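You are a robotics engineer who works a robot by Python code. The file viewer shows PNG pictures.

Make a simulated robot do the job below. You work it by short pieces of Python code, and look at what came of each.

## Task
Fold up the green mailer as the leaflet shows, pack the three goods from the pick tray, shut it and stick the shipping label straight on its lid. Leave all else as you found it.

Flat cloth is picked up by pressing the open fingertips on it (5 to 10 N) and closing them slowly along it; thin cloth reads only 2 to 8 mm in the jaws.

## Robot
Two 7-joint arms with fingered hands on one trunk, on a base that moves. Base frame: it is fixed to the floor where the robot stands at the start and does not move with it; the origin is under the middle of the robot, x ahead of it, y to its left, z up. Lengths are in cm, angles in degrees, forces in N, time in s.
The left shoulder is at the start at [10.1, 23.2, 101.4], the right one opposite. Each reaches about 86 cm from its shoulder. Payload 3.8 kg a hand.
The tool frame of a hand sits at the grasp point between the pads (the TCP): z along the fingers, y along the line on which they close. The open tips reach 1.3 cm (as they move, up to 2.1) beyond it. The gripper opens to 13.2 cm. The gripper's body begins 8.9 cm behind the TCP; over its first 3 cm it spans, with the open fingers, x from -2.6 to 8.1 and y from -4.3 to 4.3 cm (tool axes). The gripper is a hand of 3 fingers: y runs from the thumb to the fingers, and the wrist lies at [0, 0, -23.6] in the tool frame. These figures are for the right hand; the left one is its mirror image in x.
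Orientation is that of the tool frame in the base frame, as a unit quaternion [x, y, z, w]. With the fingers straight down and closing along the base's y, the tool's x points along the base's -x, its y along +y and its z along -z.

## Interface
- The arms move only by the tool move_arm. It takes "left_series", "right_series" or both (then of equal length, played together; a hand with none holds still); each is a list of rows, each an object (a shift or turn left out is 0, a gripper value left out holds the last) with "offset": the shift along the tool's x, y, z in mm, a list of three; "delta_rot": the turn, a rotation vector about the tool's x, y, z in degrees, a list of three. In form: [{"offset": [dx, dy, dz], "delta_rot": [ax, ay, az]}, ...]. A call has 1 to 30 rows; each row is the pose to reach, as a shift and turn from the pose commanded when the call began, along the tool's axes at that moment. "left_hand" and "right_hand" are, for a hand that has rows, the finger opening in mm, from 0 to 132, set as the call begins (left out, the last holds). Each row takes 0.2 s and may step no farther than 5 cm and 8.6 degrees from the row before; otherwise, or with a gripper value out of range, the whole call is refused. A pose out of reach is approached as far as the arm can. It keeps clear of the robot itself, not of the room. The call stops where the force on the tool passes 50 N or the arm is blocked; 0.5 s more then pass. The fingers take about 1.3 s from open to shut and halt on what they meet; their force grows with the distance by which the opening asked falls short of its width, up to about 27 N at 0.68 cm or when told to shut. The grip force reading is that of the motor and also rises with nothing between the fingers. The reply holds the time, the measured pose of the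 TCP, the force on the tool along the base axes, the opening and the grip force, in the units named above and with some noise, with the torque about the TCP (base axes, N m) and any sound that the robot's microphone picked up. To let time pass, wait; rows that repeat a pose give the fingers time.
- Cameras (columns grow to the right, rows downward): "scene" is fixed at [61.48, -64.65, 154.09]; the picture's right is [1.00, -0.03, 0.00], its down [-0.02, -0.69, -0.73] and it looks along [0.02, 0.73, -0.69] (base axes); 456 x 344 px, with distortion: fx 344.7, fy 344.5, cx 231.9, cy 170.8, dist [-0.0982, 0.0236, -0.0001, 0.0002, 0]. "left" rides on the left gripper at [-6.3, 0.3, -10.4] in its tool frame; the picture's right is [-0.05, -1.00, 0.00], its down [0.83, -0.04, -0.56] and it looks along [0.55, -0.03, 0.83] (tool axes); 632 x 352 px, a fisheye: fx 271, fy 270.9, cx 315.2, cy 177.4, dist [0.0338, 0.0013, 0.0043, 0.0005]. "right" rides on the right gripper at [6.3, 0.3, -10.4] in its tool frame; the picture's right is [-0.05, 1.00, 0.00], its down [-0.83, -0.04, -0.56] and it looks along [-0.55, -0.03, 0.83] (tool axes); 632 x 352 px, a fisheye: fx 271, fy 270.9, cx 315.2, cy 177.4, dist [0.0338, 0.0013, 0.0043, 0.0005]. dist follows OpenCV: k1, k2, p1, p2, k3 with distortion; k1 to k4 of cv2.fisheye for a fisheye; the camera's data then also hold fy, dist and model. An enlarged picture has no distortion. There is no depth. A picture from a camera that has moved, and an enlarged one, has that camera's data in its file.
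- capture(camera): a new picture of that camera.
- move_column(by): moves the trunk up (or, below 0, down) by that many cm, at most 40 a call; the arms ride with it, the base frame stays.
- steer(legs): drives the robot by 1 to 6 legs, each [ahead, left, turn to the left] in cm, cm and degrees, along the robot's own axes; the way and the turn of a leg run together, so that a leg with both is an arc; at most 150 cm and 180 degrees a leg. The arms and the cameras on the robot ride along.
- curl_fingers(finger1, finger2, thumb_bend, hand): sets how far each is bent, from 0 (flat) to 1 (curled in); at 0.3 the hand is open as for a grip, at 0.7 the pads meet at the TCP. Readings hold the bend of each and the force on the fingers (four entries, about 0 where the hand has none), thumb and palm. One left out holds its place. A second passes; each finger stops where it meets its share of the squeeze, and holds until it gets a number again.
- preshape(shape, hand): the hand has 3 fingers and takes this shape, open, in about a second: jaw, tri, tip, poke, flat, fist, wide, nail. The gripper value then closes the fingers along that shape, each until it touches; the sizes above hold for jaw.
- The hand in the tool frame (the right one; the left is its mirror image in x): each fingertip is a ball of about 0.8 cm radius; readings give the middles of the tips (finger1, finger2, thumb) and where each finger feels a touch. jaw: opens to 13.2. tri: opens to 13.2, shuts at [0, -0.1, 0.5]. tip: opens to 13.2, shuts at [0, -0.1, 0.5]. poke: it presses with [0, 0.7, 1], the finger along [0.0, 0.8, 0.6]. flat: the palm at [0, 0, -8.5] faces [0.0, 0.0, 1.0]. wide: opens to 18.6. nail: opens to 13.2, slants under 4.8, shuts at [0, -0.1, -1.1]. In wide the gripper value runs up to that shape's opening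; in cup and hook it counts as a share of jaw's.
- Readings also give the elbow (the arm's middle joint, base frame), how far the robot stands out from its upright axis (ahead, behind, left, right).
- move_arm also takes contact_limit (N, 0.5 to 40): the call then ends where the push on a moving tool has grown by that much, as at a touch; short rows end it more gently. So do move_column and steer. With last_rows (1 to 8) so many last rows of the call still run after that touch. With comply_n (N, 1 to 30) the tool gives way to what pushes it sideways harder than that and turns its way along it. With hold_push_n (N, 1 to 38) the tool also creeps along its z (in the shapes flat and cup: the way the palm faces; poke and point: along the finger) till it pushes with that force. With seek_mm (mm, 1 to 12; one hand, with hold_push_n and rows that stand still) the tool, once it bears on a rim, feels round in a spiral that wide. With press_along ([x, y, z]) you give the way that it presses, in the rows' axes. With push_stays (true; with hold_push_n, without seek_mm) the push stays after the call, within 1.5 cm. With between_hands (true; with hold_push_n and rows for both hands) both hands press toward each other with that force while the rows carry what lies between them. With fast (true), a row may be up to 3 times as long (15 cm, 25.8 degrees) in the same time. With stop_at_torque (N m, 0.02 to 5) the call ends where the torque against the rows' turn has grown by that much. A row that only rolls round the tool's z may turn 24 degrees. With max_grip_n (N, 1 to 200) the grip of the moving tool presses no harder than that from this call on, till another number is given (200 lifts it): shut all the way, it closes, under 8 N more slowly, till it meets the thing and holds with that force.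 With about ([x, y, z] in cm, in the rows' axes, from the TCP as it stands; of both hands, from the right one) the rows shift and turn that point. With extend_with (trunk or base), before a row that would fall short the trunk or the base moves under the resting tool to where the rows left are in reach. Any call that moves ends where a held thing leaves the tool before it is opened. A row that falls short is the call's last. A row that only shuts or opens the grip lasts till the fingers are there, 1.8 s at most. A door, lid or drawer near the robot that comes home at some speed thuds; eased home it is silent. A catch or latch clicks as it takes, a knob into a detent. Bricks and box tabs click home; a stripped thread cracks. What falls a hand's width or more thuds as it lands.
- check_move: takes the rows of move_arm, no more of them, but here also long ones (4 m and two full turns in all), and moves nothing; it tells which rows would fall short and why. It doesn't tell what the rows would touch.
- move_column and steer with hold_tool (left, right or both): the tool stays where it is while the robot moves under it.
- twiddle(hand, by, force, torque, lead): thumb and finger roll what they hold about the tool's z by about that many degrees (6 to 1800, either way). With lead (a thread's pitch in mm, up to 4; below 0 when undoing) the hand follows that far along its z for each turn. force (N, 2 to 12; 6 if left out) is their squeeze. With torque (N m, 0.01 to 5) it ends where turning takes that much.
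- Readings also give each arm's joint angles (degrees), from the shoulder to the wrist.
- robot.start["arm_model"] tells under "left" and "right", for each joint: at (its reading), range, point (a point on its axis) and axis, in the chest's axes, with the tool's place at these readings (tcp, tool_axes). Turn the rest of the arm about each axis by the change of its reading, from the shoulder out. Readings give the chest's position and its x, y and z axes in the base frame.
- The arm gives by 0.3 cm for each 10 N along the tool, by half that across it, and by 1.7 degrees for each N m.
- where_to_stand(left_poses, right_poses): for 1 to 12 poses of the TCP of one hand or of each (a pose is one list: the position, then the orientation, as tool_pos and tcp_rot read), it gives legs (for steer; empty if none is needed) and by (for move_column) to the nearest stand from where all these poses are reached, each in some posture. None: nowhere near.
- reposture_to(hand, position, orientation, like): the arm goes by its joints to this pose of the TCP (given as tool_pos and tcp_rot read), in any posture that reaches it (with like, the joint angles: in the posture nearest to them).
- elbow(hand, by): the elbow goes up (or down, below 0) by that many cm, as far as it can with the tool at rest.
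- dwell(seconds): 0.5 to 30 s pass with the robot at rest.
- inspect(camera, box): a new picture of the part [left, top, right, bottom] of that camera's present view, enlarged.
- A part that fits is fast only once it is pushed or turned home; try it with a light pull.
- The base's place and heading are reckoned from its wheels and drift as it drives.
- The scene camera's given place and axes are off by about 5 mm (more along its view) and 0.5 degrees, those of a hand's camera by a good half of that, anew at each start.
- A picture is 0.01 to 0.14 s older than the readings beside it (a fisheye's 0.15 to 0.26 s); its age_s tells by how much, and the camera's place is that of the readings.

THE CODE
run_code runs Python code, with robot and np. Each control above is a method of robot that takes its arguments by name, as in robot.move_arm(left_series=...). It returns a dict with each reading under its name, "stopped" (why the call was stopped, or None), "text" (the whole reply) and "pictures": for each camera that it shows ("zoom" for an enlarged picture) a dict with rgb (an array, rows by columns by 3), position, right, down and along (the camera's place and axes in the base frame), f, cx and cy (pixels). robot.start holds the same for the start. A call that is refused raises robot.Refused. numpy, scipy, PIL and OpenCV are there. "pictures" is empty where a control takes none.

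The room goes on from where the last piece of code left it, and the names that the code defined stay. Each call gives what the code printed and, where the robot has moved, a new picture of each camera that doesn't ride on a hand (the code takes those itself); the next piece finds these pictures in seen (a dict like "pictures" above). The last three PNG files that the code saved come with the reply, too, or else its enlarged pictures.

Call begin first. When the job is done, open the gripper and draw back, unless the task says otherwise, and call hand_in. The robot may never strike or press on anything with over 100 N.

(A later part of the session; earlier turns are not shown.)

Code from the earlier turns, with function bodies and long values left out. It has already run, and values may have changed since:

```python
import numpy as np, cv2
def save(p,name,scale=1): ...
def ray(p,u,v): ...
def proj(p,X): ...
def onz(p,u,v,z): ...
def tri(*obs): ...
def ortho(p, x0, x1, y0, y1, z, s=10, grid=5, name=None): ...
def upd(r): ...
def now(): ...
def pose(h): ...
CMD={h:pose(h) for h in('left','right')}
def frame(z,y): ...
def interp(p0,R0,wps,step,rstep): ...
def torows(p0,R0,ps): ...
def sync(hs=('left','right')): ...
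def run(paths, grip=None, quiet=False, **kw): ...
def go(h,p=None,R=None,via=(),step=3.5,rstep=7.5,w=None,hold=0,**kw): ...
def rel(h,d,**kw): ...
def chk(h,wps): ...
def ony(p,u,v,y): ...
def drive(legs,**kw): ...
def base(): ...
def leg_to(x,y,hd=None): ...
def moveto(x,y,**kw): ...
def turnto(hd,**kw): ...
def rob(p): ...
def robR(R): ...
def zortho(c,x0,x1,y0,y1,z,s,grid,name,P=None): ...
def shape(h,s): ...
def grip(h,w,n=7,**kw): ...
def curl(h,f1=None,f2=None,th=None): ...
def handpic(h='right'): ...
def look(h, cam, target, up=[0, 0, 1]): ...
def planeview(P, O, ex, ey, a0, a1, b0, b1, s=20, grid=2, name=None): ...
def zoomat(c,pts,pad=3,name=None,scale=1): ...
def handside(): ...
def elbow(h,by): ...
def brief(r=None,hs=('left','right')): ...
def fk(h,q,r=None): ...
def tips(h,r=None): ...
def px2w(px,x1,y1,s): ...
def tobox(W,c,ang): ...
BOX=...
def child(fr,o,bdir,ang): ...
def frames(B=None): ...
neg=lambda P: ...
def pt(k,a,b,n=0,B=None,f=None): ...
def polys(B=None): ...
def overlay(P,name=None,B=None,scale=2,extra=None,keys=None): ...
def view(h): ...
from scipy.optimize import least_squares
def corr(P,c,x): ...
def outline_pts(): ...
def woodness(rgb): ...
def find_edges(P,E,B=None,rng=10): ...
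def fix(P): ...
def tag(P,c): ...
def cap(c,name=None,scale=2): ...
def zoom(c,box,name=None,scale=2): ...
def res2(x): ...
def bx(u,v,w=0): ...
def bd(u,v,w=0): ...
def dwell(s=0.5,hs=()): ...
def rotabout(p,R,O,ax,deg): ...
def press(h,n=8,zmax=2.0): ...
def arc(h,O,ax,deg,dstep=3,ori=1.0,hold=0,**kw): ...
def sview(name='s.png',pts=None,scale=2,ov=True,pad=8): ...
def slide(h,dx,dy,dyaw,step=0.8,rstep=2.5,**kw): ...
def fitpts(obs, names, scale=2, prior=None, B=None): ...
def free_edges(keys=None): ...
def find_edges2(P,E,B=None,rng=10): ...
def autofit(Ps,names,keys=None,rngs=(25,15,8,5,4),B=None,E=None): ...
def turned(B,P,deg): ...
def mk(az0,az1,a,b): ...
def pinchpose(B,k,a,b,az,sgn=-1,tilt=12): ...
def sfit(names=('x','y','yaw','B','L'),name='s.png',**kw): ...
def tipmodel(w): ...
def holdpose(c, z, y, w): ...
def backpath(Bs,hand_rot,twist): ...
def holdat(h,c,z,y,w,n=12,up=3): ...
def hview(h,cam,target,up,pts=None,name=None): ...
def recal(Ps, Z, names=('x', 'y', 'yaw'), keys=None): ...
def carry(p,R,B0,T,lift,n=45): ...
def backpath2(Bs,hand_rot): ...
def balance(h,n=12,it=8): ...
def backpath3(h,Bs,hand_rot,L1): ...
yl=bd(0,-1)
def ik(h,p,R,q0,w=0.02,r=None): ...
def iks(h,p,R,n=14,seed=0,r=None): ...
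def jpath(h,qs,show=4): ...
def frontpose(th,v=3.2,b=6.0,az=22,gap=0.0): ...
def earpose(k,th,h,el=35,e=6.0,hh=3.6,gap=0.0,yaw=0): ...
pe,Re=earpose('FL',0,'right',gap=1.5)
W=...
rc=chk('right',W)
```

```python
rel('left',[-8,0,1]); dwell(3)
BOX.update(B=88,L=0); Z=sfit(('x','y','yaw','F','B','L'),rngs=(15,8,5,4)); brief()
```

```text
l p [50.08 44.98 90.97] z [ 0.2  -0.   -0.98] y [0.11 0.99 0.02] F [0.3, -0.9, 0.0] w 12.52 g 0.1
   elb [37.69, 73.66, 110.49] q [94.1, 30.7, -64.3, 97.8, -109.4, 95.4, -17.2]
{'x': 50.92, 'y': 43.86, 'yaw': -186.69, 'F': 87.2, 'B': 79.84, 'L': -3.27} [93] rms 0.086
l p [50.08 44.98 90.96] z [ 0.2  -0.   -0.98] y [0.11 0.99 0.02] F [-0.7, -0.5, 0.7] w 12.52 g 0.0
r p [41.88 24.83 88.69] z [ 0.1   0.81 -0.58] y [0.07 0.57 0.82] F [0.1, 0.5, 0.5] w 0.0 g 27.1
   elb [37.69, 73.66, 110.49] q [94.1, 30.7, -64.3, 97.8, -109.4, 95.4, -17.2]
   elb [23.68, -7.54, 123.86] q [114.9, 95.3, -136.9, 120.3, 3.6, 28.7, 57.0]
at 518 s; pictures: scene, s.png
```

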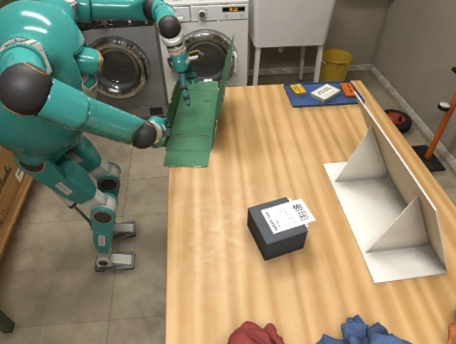

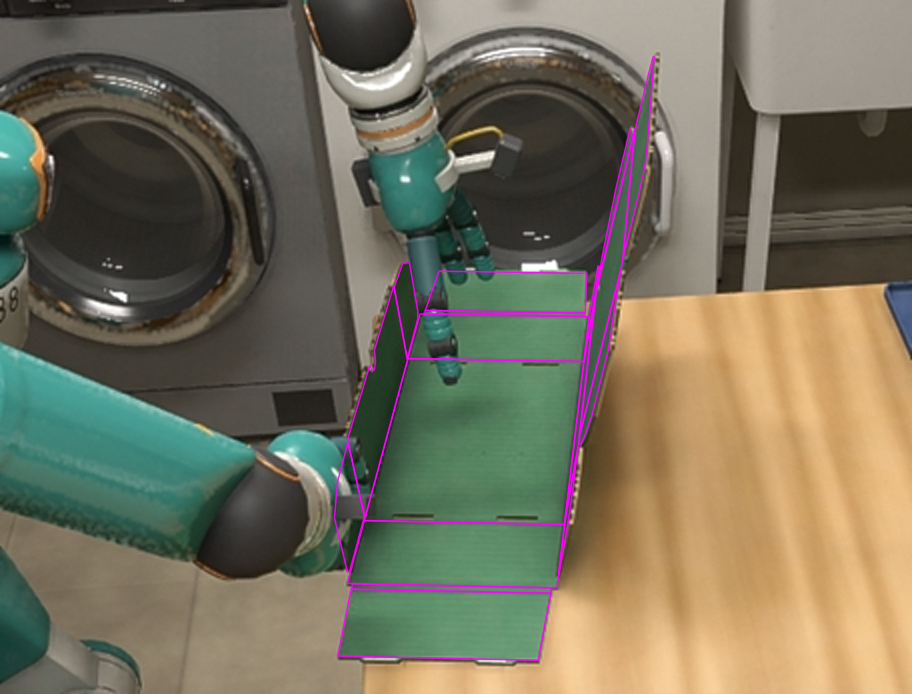

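```python
grip('left',100,n=3,quiet=True)
zl=bd(-np.sin(0.2),0,-np.cos(0.2))
holdat('left',bx(-0.2,-1.5,1.0),zl,yl,100,n=8,up=6); balance('left',18)
pe,Re=earpose('FL',0,'right',gap=1.2)
go('right',pe+[-1,-2,6],Re); go('right',pe,Re,step=2)
r=run({'right':[earpose('FL',t,'right') for t in list(range(0,61,5))+[60]]})
BOX['FL']=55; Z=sview()
overlay(cap('right'),'r.png')
```

```text
l p [51.75 45.17 81.85] z [ 0.2   0.01 -0.98] y [0.11 0.99 0.03] F [0.4, -0.3, 4.0] w 10.14 g 0.1
   elb [36.56, 73.02, 106.4] q [87.7, 27.5, -70.7, 90.3, -117.0, 86.6, -20.8]
[0.1, 0.0, 0.0, 0.0, 3.8, 0.0]
left hold [0.0, 5.0, 0.0, 0.0, 9.3, 0.1] [-0.3, 0.3, 15.2]
r p [36.73 25.64 89.78] z [ 0.1   0.81 -0.58] y [0.07 0.57 0.82] F [0.5, -0.4, 0.6] w 0.0 g 27.2
   elb [18.97, -9.38, 123.31] q [119.7, 104.4, -140.9, 131.1, -10.4, 24.5, 66.8]
r p [37.63 27.53 83.75] z [ 0.1   0.81 -0.58] y [0.06 0.57 0.82] F [-0.2, 0.4, 0.0] w 0.0 g 27.1
   elb [24.65, -8.23, 119.59] q [93.3, 93.1, -121.6, 126.2, 8.9, 18.7, 45.1]
r p [44.77 28.87 84.12] z [ 0.09  0.81 -0.58] y [0.07 0.57 0.82] F [-2.3, 0.1, 0.2] w 0.0 g 26.8
   elb [28.97, -5.1, 119.62] q [98.1, 84.5, -120.4, 114.5, 9.3, 23.3, 53.2]
at 536 s; pictures: scene, s.png, r.png
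```

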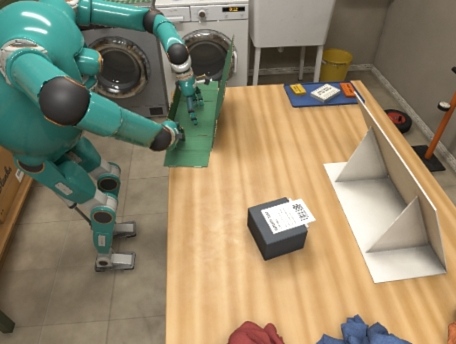

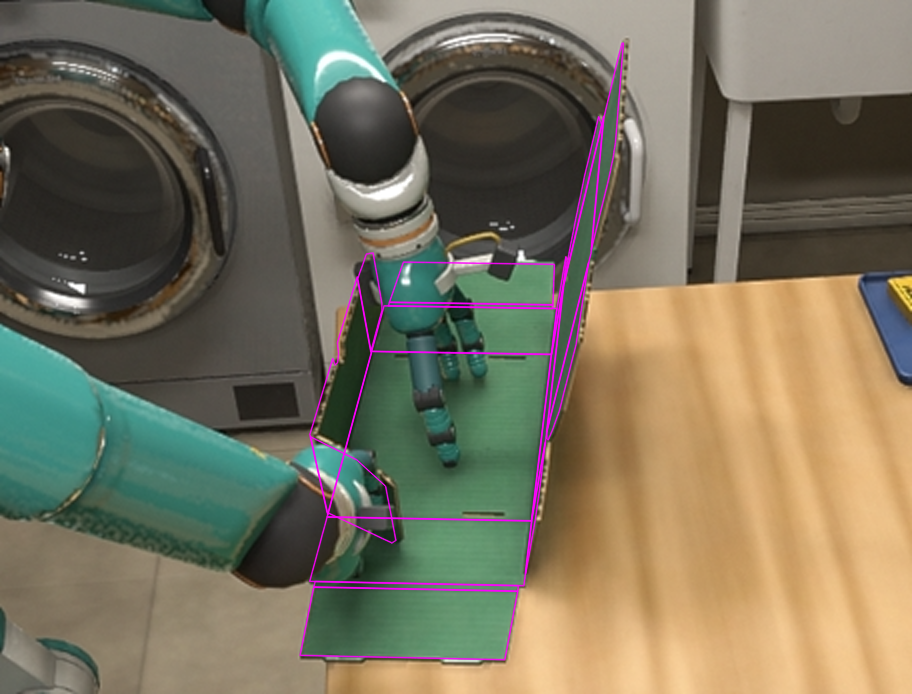

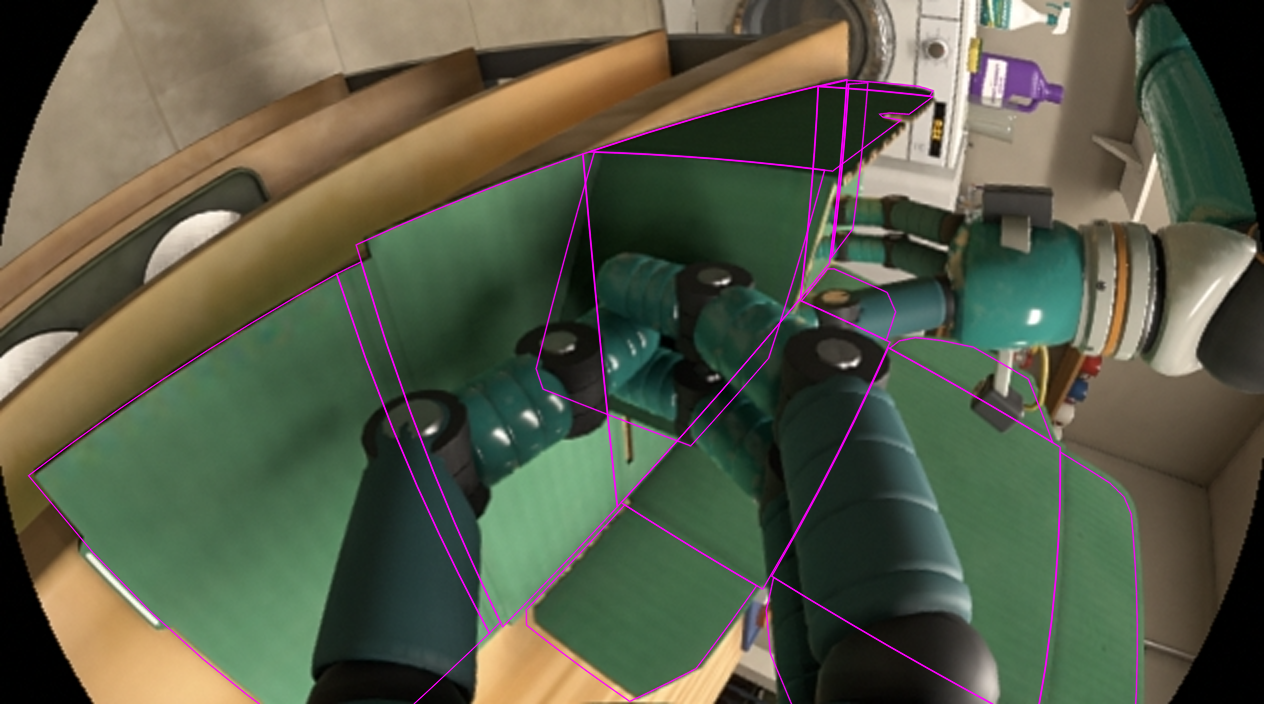

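```python
r=run({'right':[earpose('FL',t,'right') for t in list(range(65,119,4))+[118,118]]})
r=run({'right':[earpose('FL',t,'right') for t in list(range(112,68,-6))]})
rel('right',bd(0,4,3)); dwell(2)
BOX['FL']=84; Z=sview()
overlay(cap('right'),'r.png')
```

```text
r p [46.74 33.5  84.27] z [ 0.09  0.81 -0.58] y [0.07 0.57 0.82] F [-0.4, -1.5, 0.9] w 0.0 g 27.3
   elb [31.95, -2.63, 118.81] q [98.8, 77.4, -117.4, 112.6, 11.6, 18.8, 55.9]
r p [45.44 29.69 84.1 ] z [ 0.09  0.81 -0.58] y [0.07 0.57 0.82] F [-1.1, 0.2, 0.1] w 0.0 g 26.8
   elb [29.59, -5.15, 119.3] q [98.0, 83.1, -119.4, 113.7, 9.2, 22.7, 54.4]
r p [45.04 25.6  87.1 ] z [ 0.09  0.81 -0.58] y [0.07 0.57 0.82] F [0.1, 0.4, 0.2] w 0.0 g 27.2
   elb [26.17, -6.61, 121.54] q [104.8, 90.6, -125.0, 114.1, 3.1, 29.7, 59.6]
at 547 s; pictures: scene, s.png, r.png
```

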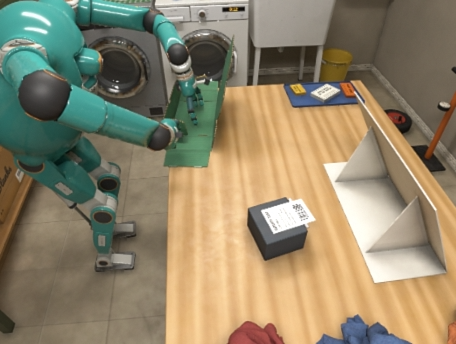

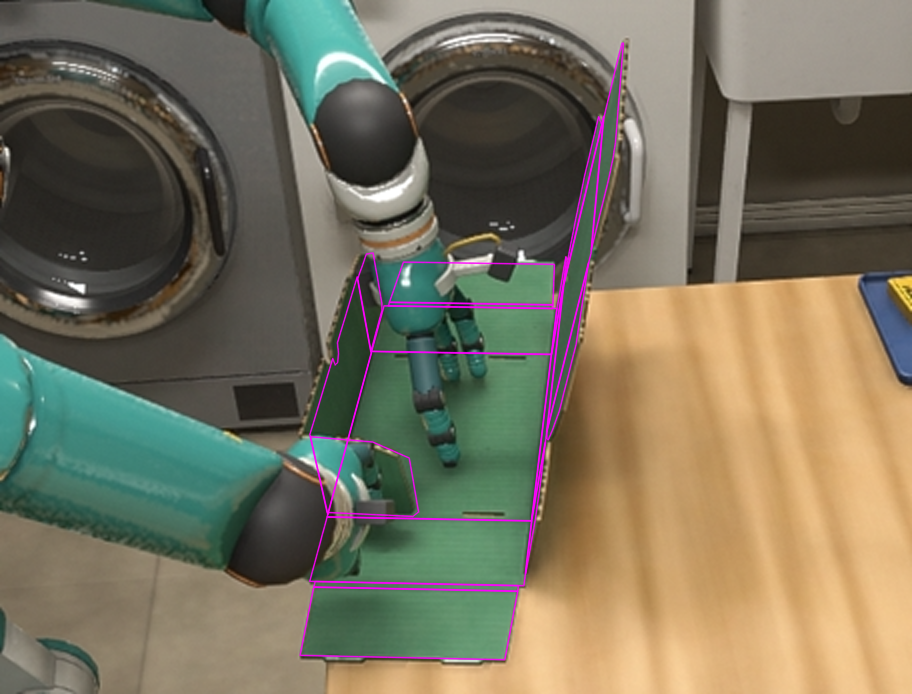

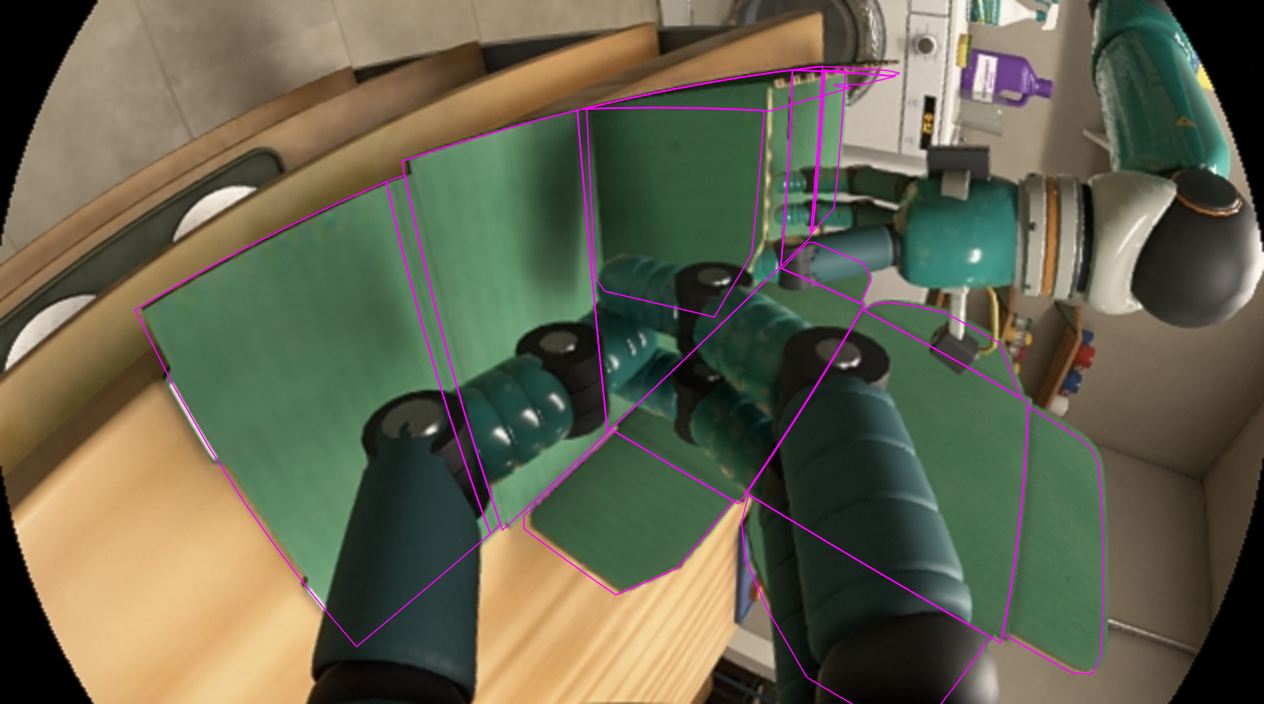

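```python
BOX.update(F=82,FL=87)
Bsave=BOX['B']; BOX['B']=89
pe,Re=earpose('BL',0,'right',gap=2.0)
W=[(CMD['right'][0]+bd(0,5,0),Re),(pe+bd(0,6,2),Re),(pe,Re)]
rc=chk('right',W+[earpose('BL',t,'right') for t in(30,60,90,118)])
if 'every row' in rc['text']:
    go('right',*W[-1],via=W[:-1],step=2.5)
    r=run({'right':[earpose('BL',t,'right',gap=g) for t,g in [(0,1.3),(0,0.6)]+[(t,0) for t in list(range(0,61,5))+[60]]]})
    BOX['BL']=55; Z=sview(); overlay(cap('right'),'r.png')
```

```text
every row is in reach
right fingertips at the last pose, as now bent (base frame): [[51.2, 33.4, 83.9], [53.6, 33.1, 83.8], [52.4, 33.0, 83.8]]
r p [60.59 24.92 84.06] z [ 0.09  0.81 -0.58] y [0.07 0.57 0.82] F [-0.3, 0.3, 0.1] w 0.0 g 27.1
   elb [35.44, 0.31, 115.93] q [95.7, 67.4, -115.6, 71.5, 7.8, 50.0, 63.7]
r p [53.45 28.06 83.82] z [ 0.09  0.81 -0.58] y [0.07 0.57 0.82] F [-0.6, -0.9, 1.1] w 0.0 g 26.6
   elb [32.67, -2.52, 118.13] q [97.7, 75.8, -117.0, 94.6, 7.4, 35.1, 60.6]
at 556 s; pictures: scene, s.png, r.png
```

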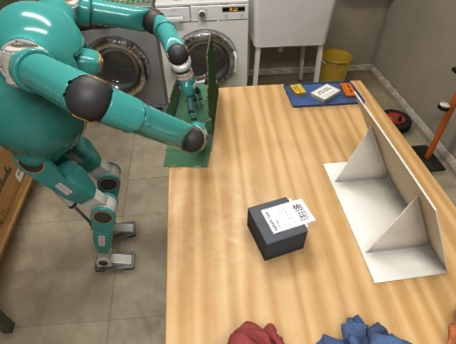

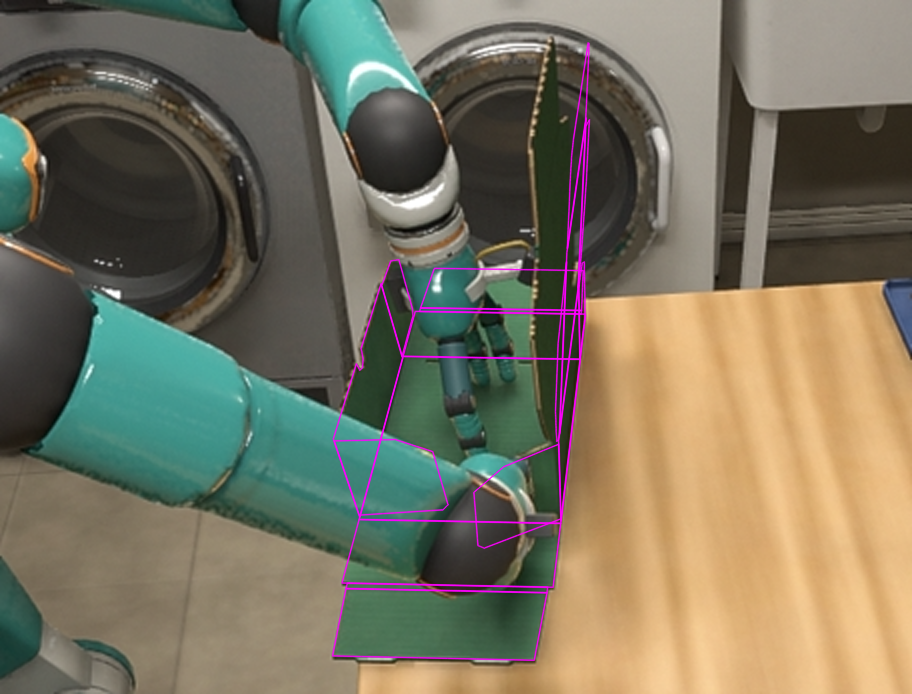

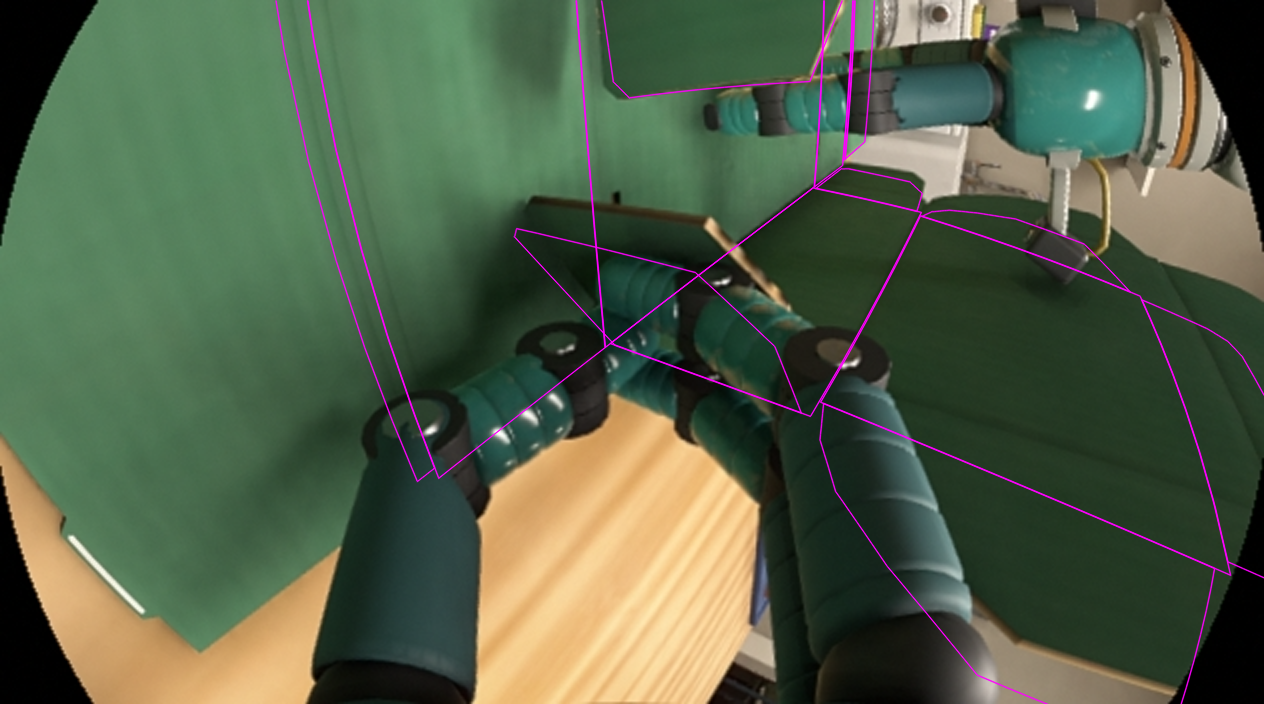

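```python
r=run({'right':[earpose('BL',t,'right') for t in list(range(65,117,4))+[116,116]]})
r=run({'right':[earpose('BL',t,'right') for t in list(range(110,68,-6))]})
rel('right',bd(0,5,2)); rel('right',bd(6,4,5)); dwell(2)
BOX['BL']=85; Z=sfit(('x','y','yaw','B','L'),rngs=(15,8,5,4))
overlay(cap('right'),'r.png')
```

```text
r p [52.4  32.63 84.03] z [ 0.09  0.81 -0.58] y [0.07 0.57 0.82] F [-0.4, -2.0, 0.0] w 0.0 g 27.1
   elb [33.97, -1.2, 117.82] q [98.6, 72.8, -115.7, 99.8, 8.1, 27.2, 62.2]
r p [52.83 29.38 83.95] z [ 0.09  0.81 -0.58] y [0.06 0.57 0.82] F [0.1, 0.4, -0.3] w 0.0 g 27.1
   elb [32.89, -2.33, 118.24] q [99.0, 75.4, -117.9, 97.4, 8.6, 32.2, 60.1]
r p [52.1  24.28 86.05] z [ 0.09  0.81 -0.58] y [0.06 0.57 0.82] F [-0.1, -1.0, 0.1] w 0.0 g 27.5
   elb [30.36, -4.52, 119.92] q [101.1, 82.1, -120.1, 96.9, 5.2, 38.9, 61.3]
r p [45.78 21.05 90.82] z [ 0.1   0.81 -0.58] y [0.07 0.57 0.82] F [-0.7, -1.0, 0.5] w 0.0 g 27.3
   elb [22.82, -8.29, 122.99] q [110.0, 98.3, -125.3, 111.2, -6.1, 39.6, 68.8]
{'x': 49.99, 'y': 43.92, 'yaw': -184.33, 'B': 105.68, 'L': -3.25} [29] rms 0.13
at 569 s; pictures: scene, s.png, r.png
```

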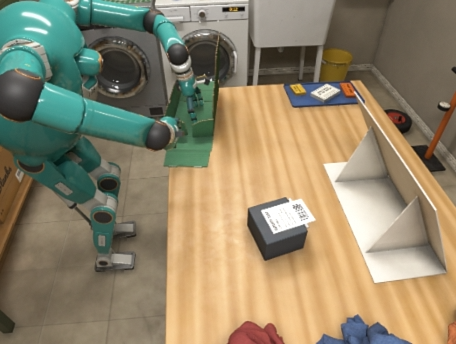

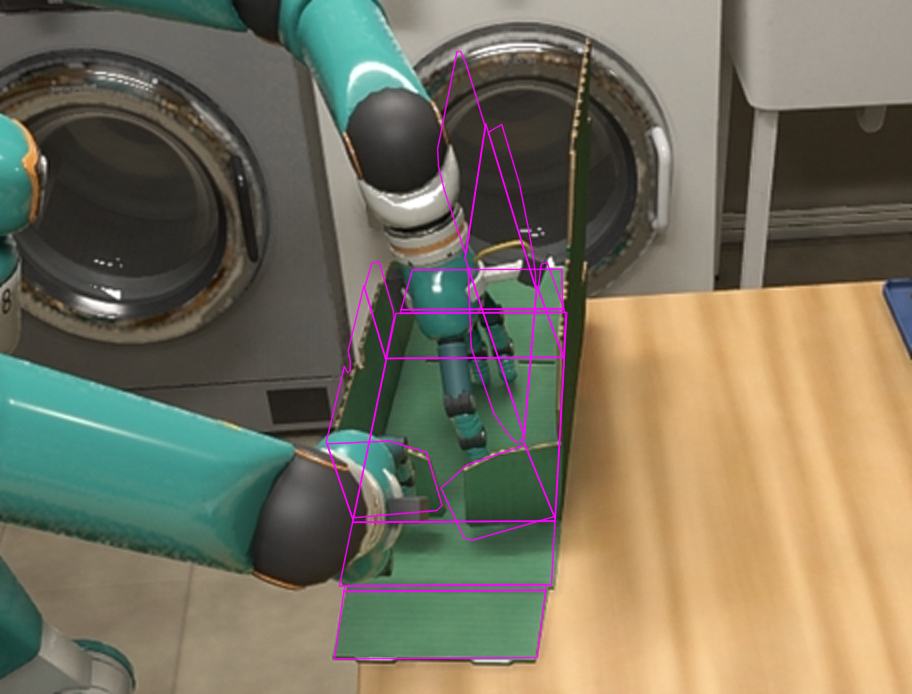

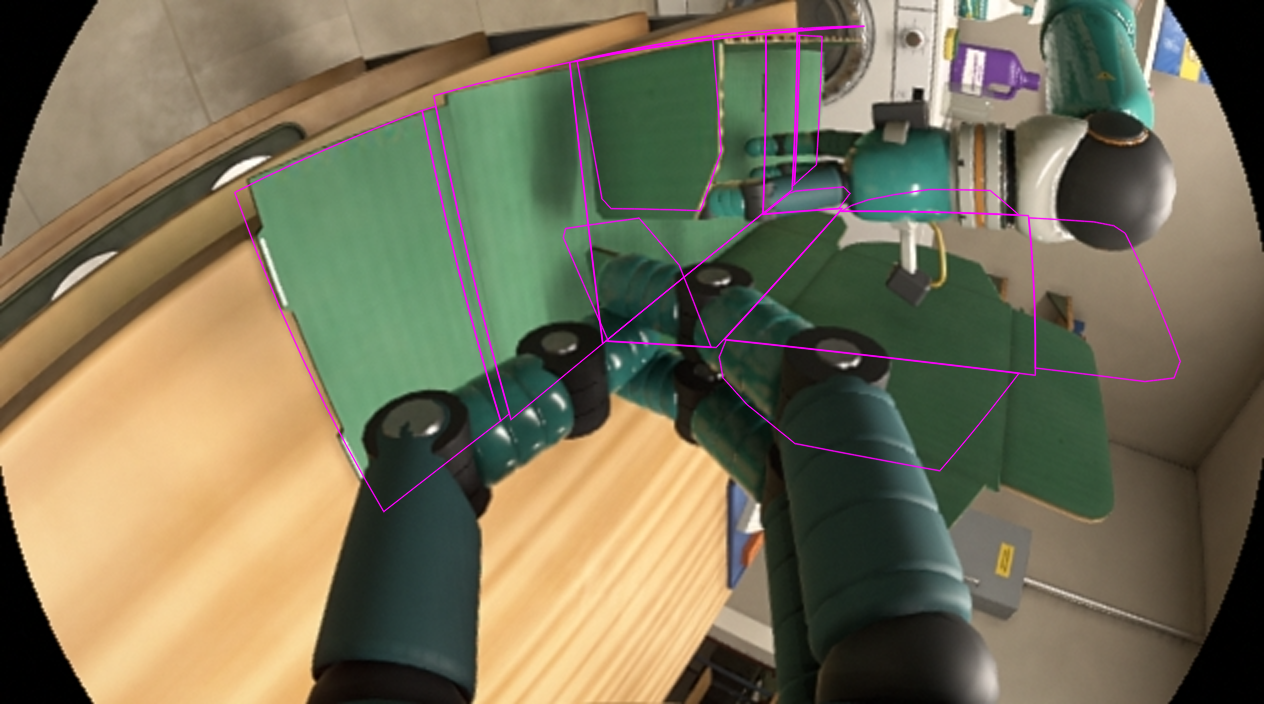

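```python
BOX.update(x=50.92,y=43.86,yaw=-186.69,B=89.5,L=-1,F=82,FL=88,BL=86)
rel('left',[-1,0,11]); 
pe,Re=earpose('FR',0,'left',gap=1.5)
rc=chk('left',[(np.array([44,56,94.]),frame([0.1,-0.3,-0.9],[0.1,1,-0.3])),(pe+[-2,3,7],Re),(pe,Re)]+[earpose('FR',t,'left') for t in(60,118)]+[earpose('BR',t,'left') for t in(0,60,118)])
zr=bd(-0.1,-0.1,-1)
rc2=chk('right',[(bx(2,6,14),frame(bd(0,-0.3,-1),[0,1,0])),(bx(0,1,12),frame(zr,yl)),(bx(0,1,2),frame(zr,yl))])
```

```text
l p [50.79 45.13 92.08] z [ 0.2   0.01 -0.98] y [0.11 0.99 0.04] F [0.4, 0.6, -0.6] w 9.9 g 0.0
   elb [38.0, 73.21, 111.64] q [96.6, 30.9, -64.2, 96.2, -107.7, 96.4, -18.4]
every row is in reach
left fingertips at the last pose, as now bent (base frame): [[56.4, 56.9, 79.0], [54.1, 57.2, 79.1], [54.5, 50.5, 88.7]]
right hand would fall short: row 2, 3 (row 2: the arm would meet the other arm; short by 2.6 cm and 6.0 degrees; the last pose is in reach with the trunk moved by -25.0 cm; with extend_with the robot looks for a place from which the rows are in reach)
right fingertips at the last pose, as now bent (base frame): [[49.6, 43.1, 81.7], [52.0, 42.8, 81.9], [50.7, 42.7, 82.0]]
at 573 s; pictures: scene
```

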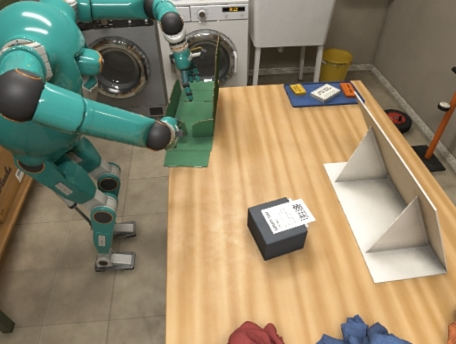

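```python
go('left',pe+[-2,4,8],Re,via=[(np.array([44,56,95.]),frame([0.1,-0.3,-0.9],[0.1,1,-0.3]))],w=0)
grip('left',0,n=6,quiet=True); print(now()['left_fingertips'])
go('right',bx(3,12,15),frame(bd(-0.05,-0.45,-1),[0,1,0]),w=95)
rc2=chk('right',[(bx(0,1,13),frame(zr,yl)),(bx(0,1,2),frame(zr,yl))])
if 'every row' in rc2['text']:
    go('right',bx(0,1,12),frame(zr,yl))
    holdat('right',bx(0,1,1.0),bd(-0.1,0,-1),yl,95,n=8,up=6); balance('right',18)
    Z=sview()
```

```text
l p [39.13 66.88 91.66] z [-0.09 -0.81 -0.57] y [ 0.07  0.57 -0.82] F [0.2, -0.6, -0.1] w 4.31 g 0.1
   elb [13.95, 98.18, 105.88] q [37.1, 75.1, -22.6, 107.7, -51.9, 72.0, -76.2]
[[-1.23, 0.73, 0.55], [1.18, 0.7, 0.48], [0.09, -0.85, 0.37]]
r p [46.53 32.27 95.14] z [ 0.09  0.41 -0.91] y [-0.04  0.91  0.4 ] F [0.2, -0.2, 0.4] w 9.45 g 0.0
   elb [30.33, 0.54, 131.3] q [138.2, 76.6, -127.4, 123.4, -64.4, 35.5, 146.0]
every row is in reach
right fingertips at the last pose, as now bent (base frame): [[50.2, 48.4, 82.0], [52.5, 48.2, 82.3], [50.2, 37.3, 81.2]]
r p [50.82 42.89 91.98] z [ 0.11  0.09 -0.99] y [0.1  0.99 0.1 ] F [1.0, -0.4, -0.8] w 9.46 g 0.0
   elb [37.63, 19.05, 132.76] q [139.0, 41.0, -124.8, 102.5, -61.9, 44.2, 169.3]
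r p [51.29 42.84 81.85] z [ 0.1   0.02 -0.99] y [0.11 0.99 0.03] F [0.3, 0.9, 5.2] w 9.53 g 0.1
   elb [39.65, 24.76, 127.78] q [130.1, 28.2, -132.9, 95.0, -64.6, 35.3, 173.0]
[0.1, 0.0, 0.0, 0.0, 5.2, 0.1]
right hold [7.5, 0.0, 0.0, 0.0, 6.4, 0.1] [-0.3, -3.2, 14.2]
at 591 s; pictures: scene, s.png
```

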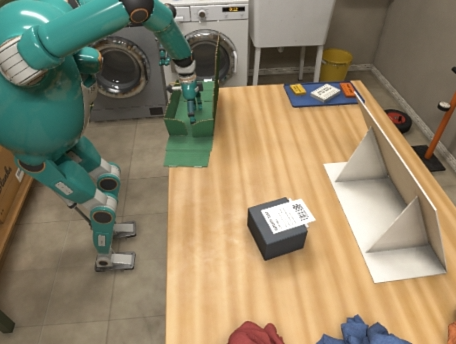

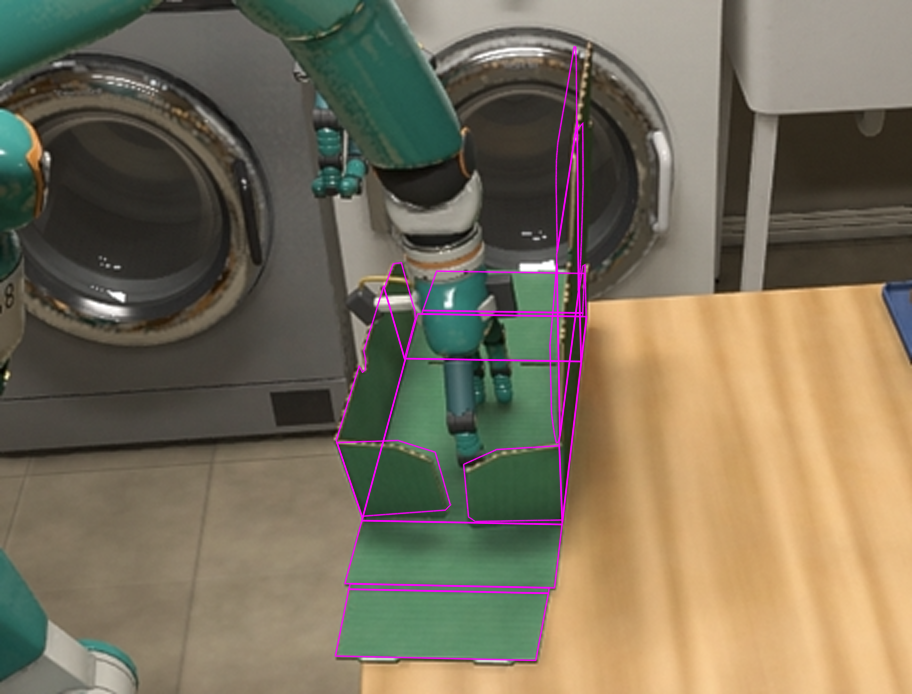

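```python
print(now()['left_fingertips'])
def earpose(k,th,h,el=35,e=6.0,hh=3.6,gap=0.0):
    sv=1 if k[1]=='L' else -1; f=frames({**BOX,k:th}); O,a,b,n=f[k]; up=np.sign(a[2])
    t=np.radians(el); z=bd(0,-sv*np.cos(t),-np.sin(t)); y=[0,0,1] if sv==1 else [0,0,-1]
    R=frame(z,y); T=R.apply(np.array(now()[h+'_fingertips'])[:2])
    push=bd(-1,0) if k[0]=='F' else bd(1,0); j=int(np.argmax(T@push))
    c=O+a*up*hh+b*e-n*(0.9+gap); p=c-T[j]
    over=((p+T[1-j])-O)@n+0.9+gap
    if over>0: p=p-n*over
    return p,R
BOX.update(B=87.5,L=-1)
pe,Re=earpose('FR',0,'left',gap=1.2)
go('left',pe+[-1,1,4],Re); go('left',pe,Re,step=2)
BOX['F']=88
r=run({'left':[earpose('FR',t,'left',gap=g) for t,g in [(0,1.0),(0,0.5)]+[(t,0) for t in list(range(0,61,5))+list(range(64,117,4))+[116]]]})
r=run({'left':[earpose('FR',t,'left') for t in list(range(110,68,-6))]})
rel('left',bd(0,-5,3)); dwell(1)
BOX['FR']=86; BOX['F']=82; overlay(cap('left'),'l.png'); Z=sview()
```

```text
[[-1.16, 0.11, 0.28], [1.16, 0.12, 0.34], [0.0, -0.14, 0.07]]
l p [40.35 63.73 87.6 ] z [-0.1  -0.81 -0.58] y [ 0.07  0.57 -0.82] F [-0.4, 0.6, -0.3] w 0.0 g 26.8
   elb [15.95, 96.08, 102.63] q [39.7, 67.5, -29.3, 104.7, -59.0, 69.4, -75.6]
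l p [41.4  62.75 83.63] z [-0.1  -0.81 -0.58] y [ 0.06  0.57 -0.82] F [-0.2, 0.1, -0.4] w 0.0 g 27.2
   elb [17.04, 94.64, 100.36] q [40.3, 62.4, -32.6, 99.3, -62.4, 68.9, -78.8]
l p [49.34 54.93 84.18] z [-0.1  -0.81 -0.58] y [ 0.07  0.57 -0.82] F [0.3, 0.4, 0.4] w 0.0 g 8.7
   elb [25.37, 88.25, 98.86] q [55.9, 48.3, -39.7, 85.3, -68.3, 69.7, -73.5]
l p [49.08 58.38 84.32] z [-0.1  -0.81 -0.58] y [ 0.06  0.57 -0.82] F [-0.1, 0.3, -0.8] w 0.0 g 14.6
   elb [24.07, 89.89, 99.15] q [54.1, 51.5, -37.6, 84.6, -65.8, 72.3, -76.7]
l p [49.57 63.24 87.49] z [-0.1  -0.81 -0.58] y [ 0.07  0.57 -0.82] F [-0.7, -0.3, -0.8] w 0.0 g 22.6
   elb [23.57, 91.49, 101.52] q [54.7, 56.4, -34.1, 82.5, -61.4, 78.2, -79.1]
at 604 s; pictures: scene, l.png, s.png
```

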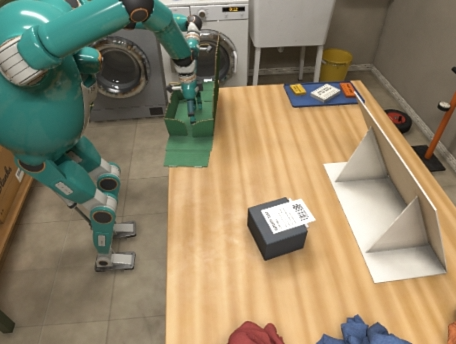

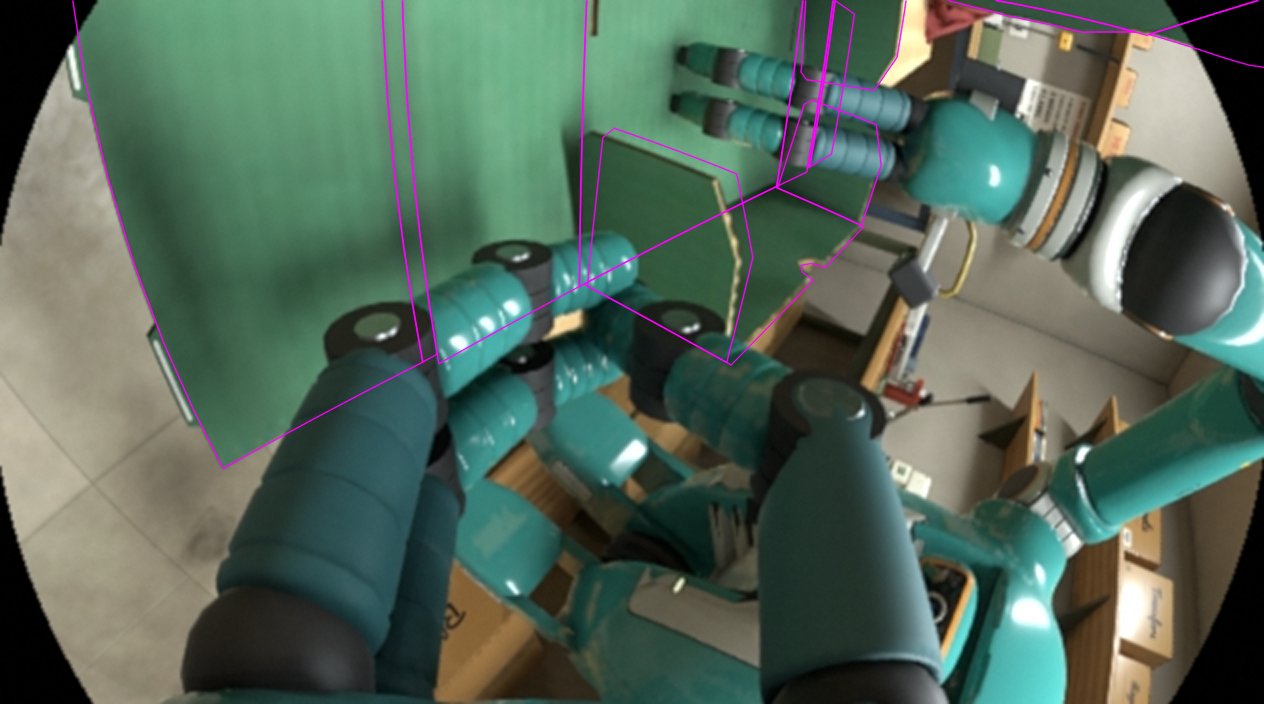

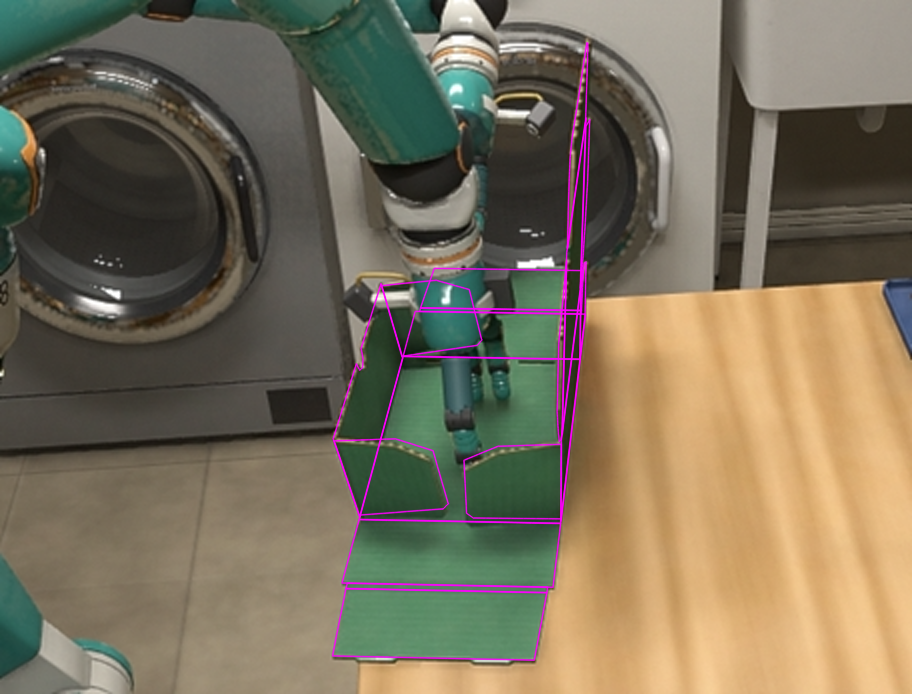

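```python
print(now()['left_fingertips'])
BOX['FR']=80
pe,Re=earpose('BR',0,'left',gap=1.5)
W=[(CMD['left'][0]+bd(0,-4,0),Re),(pe+bd(0,-6,1.5),Re),(pe,Re)]
rc=chk('left',W+[earpose('BR',t,'left') for t in(30,60,90,118)])
if 'every row' in rc['text']:
    go('left',*W[-1],via=W[:-1],step=2.5); BOX['B']=89.5
    r=run({'left':[earpose('BR',t,'left',gap=g) for t,g in [(0,1.0),(0,0.5)]+[(t,0) for t in list(range(0,61,5))+list(range(64,121,4))+[120]]]}); print(now()['left_fingertips'])
    r=run({'left':[earpose('BR',t,'left') for t in list(range(112,68,-6))]})
    rel('left',bd(0,-5,2)); rel('left',bd(6,-3,6)); dwell(1)
    BOX['BR']=86; overlay(cap('left'),'l.png'); Z=sview()
```

```text
[[-1.18, 0.21, 0.49], [1.21, 0.23, 0.5], [-0.05, -0.22, 0.11]]
left hand would fall short: row 2, 3 (row 2: the arm is stretched; short by 3.8 cm and 0.0 degrees; another posture of the arm reaches the last pose; with extend_with the robot looks for a place from which the rows are in reach)
left fingertips at the last pose, as now bent (base frame): [[56.2, 53.8, 84.0], [53.8, 54.1, 84.0], [55.0, 53.9, 84.4]]
at 606 s; pictures: scene
```

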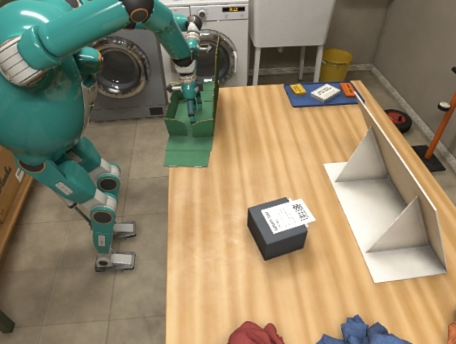

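```python
pr=CMD['right']
r=drive([[6,0,0]],hold_tool='both'); brief(); print(r['right_finger forces'])
if r['right_force'][2]<9: balance('right',16)
rc=chk('left',W+[earpose('BR',t,'left') for t in(30,60,90,118)])
if 'every row' in rc['text']:
    go('left',*W[-1],via=W[:-1],step=2.5); BOX['B']=89.5
    r=run({'left':[earpose('BR',t,'left',gap=g) for t,g in [(0,1.0),(0,0.5)]+[(t,0) for t in list(range(0,61,5))+list(range(64,121,4))+[120]]]}); print(now()['left_fingertips'])
    r=run({'left':[earpose('BR',t,'left') for t in list(range(112,68,-6))]})
    rel('left',bd(0,-5,2)); rel('left',bd(6,-3,6)); dwell(1)
    BOX['BR']=86; overlay(cap('left'),'l.png'); Z=sview()
```

```text
[7.95, 43.64, 4.1] None [53.5, 28.0, 57.1, 30.7]
l p [49.32 63.4  87.54] z [-0.09 -0.81 -0.57] y [ 0.06  0.57 -0.82] F [-0.9, -0.1, 1.3] w 0.0 g 26.8
r p [51.22 42.96 81.75] z [ 0.09  0.01 -1.  ] y [0.11 0.99 0.02] F [2.0, -1.0, 15.0] w 9.48 g 0.0
   elb [24.52, 94.78, 102.0] q [45.2, 62.5, -31.6, 97.6, -60.8, 72.1, -75.3]
   elb [41.98, 32.43, 132.39] q [141.2, 16.7, -145.8, 106.1, -50.8, 18.5, 173.1]
[6.7, 0.0, 0.0, 0.1, 8.1, 0.0]
every row is in reach
left fingertips at the last pose, as now bent (base frame): [[56.2, 53.6, 84.0], [53.8, 53.8, 84.0], [55.0, 53.7, 84.4]]
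l p [64.35 60.   83.9 ] z [-0.09 -0.81 -0.58] y [ 0.07  0.57 -0.82] F [-0.2, -0.3, 0.6] w 0.0 g 26.8
   elb [37.25, 82.32, 101.7] q [69.4, 38.7, -39.9, 48.8, -65.9, 83.3, -91.0]
l p [54.99 53.76 84.25] z [-0.09 -0.81 -0.58] y [ 0.06  0.57 -0.82] F [1.5, 1.0, 0.2] w 0.0 g 26.7
   elb [31.24, 87.9, 98.72] q [56.1, 46.7, -40.4, 86.1, -69.9, 68.4, -71.6]
[[-1.17, 0.22, 0.42], [1.2, 0.19, 0.45], [0.09, -0.11, 0.21]]
l p [56.29 57.74 84.12] z [-0.1  -0.81 -0.58] y [ 0.06  0.57 -0.82] F [0.4, 0.7, -0.6] w 0.0 g 27.3
   elb [30.75, 88.95, 99.13] q [56.2, 48.3, -38.5, 80.5, -66.8, 72.9, -77.3]
l p [56.76 62.8  86.26] z [-0.09 -0.81 -0.58] y [ 0.06  0.57 -0.82] F [0.4, 0.7, 0.5] w 0.0 g 26.9
   elb [30.24, 90.41, 100.91] q [56.3, 52.6, -35.7, 77.5, -63.1, 78.3, -80.9]
l p [51.28 66.37 92.05] z [-0.09 -0.81 -0.58] y [ 0.06  0.57 -0.82] F [1.2, -0.1, 0.3] w 0.0 g 27.3
   elb [25.05, 95.42, 104.16] q [49.1, 65.3, -28.6, 93.6, -56.7, 78.3, -75.1]
at 627 s; pictures: scene, l.png, s.png
```

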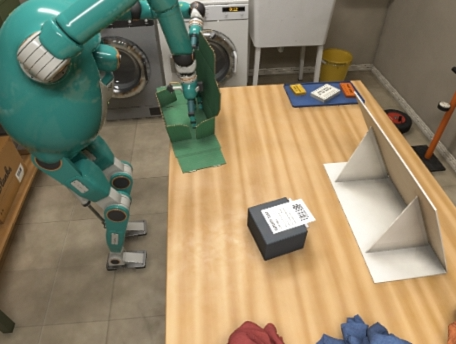

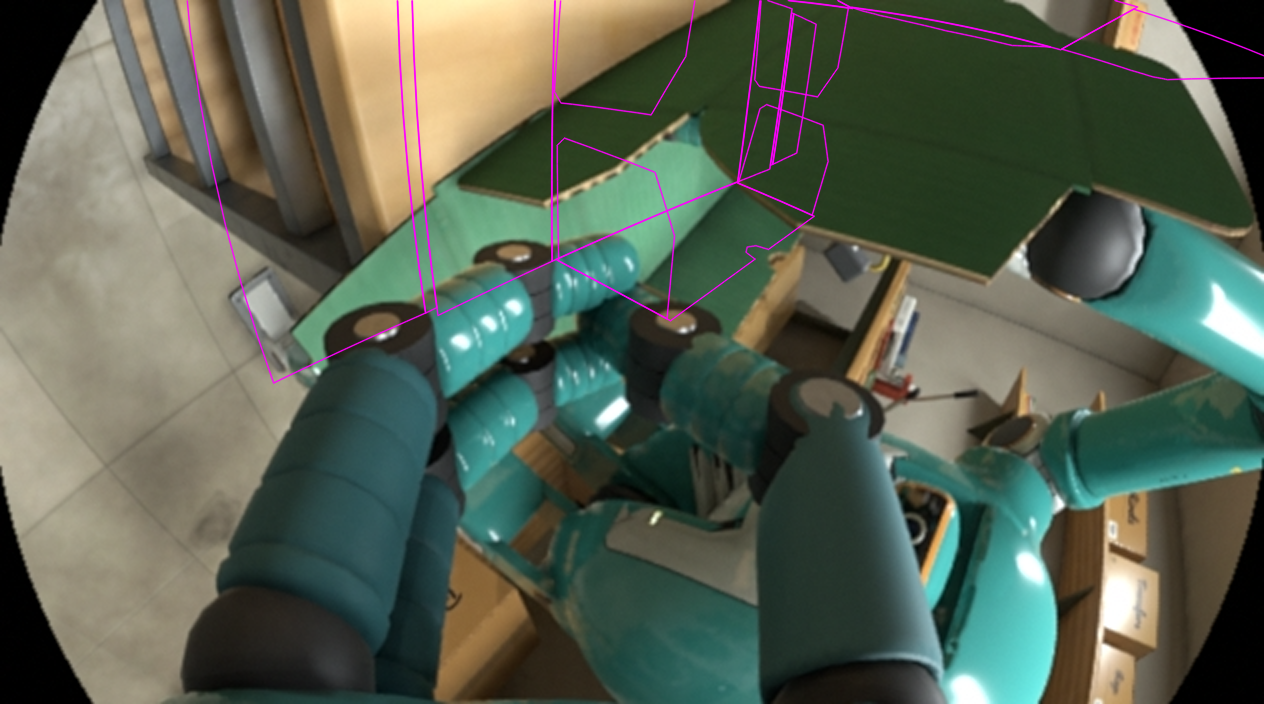

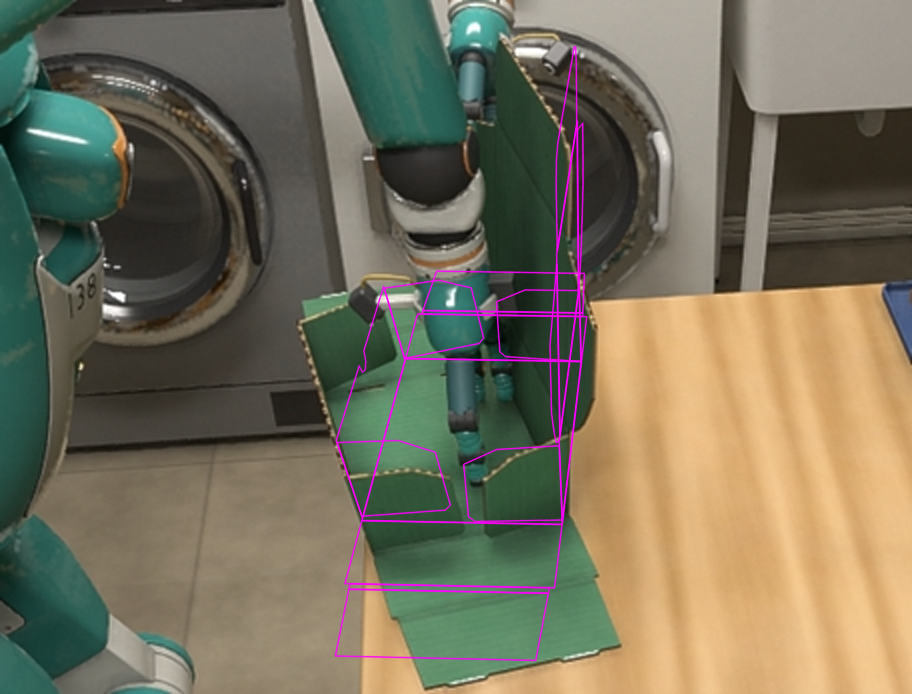

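```python
print(now()['right_finger forces'],now()['right_force'],tips('right'))
Z=zoomat('scene',np.vstack(list(polys().values())),pad=8)
def fitpts(obs,names,scale=2,B=None):
    B=B or BOX; x0=np.array([B[n] for n in names],float)
    def res(x):
        f=frames({**B,**dict(zip(names,x))}); R_=[]
        for P,O in obs:
            X=np.array([pt(o[0],o[1],o[2],f=f) for o in O]); uv=proj(P,X); d=np.linalg.norm(X-P['position'],axis=1)
            R_.append(((uv-((np.array([o[3:5] for o in O])+0.5)/scale-0.5))*d[:,None]/P['f']).ravel())
        R_.append((x-x0)*0.002); return np.concatenate(R_)
    s=least_squares(res,x0,loss='soft_l1',f_scale=0.2); B.update(zip(names,[float(v) for v in s.x]))
    print({n:round(B[n],2) for n in names},'res',np.linalg.norm(s.fun[:-len(names)].reshape(-1,2),axis=1))
# SL: a=+u ; SR: a=-u
fitpts([(Z,[('IL',7.07,7.24,426,688),('IL',-7.07,7.24,620,646),('SL',7.78,7.57,393,619),('SL',-7.78,7.57,599,576),('F',11.3,7.35,299,322),('F',-11.3,7.35,349,477),('IR',-7.07,7.24,302,301)])],['x','y','yaw','F'])
BOX.update(BR=20); PL=cap('left'); overlay(Z,'s.png'); overlay(PL,'l.png')
```

```text
[1.6, 0.0, 0.1, 0.1, 0.0, 0.0] [0.0, -0.4, 1.2] [[50.81 48.55 81.14]
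 [53.24 48.38 81.4 ]
 [50.79 37.31 81.21]]
{'x': 47.84, 'y': 41.87, 'yaw': -166.74, 'F': 83.44} res [0.06 0.11 0.03 0.04 0.09 0.07 0.22]
at 629 s; pictures: s.png, l.png
```

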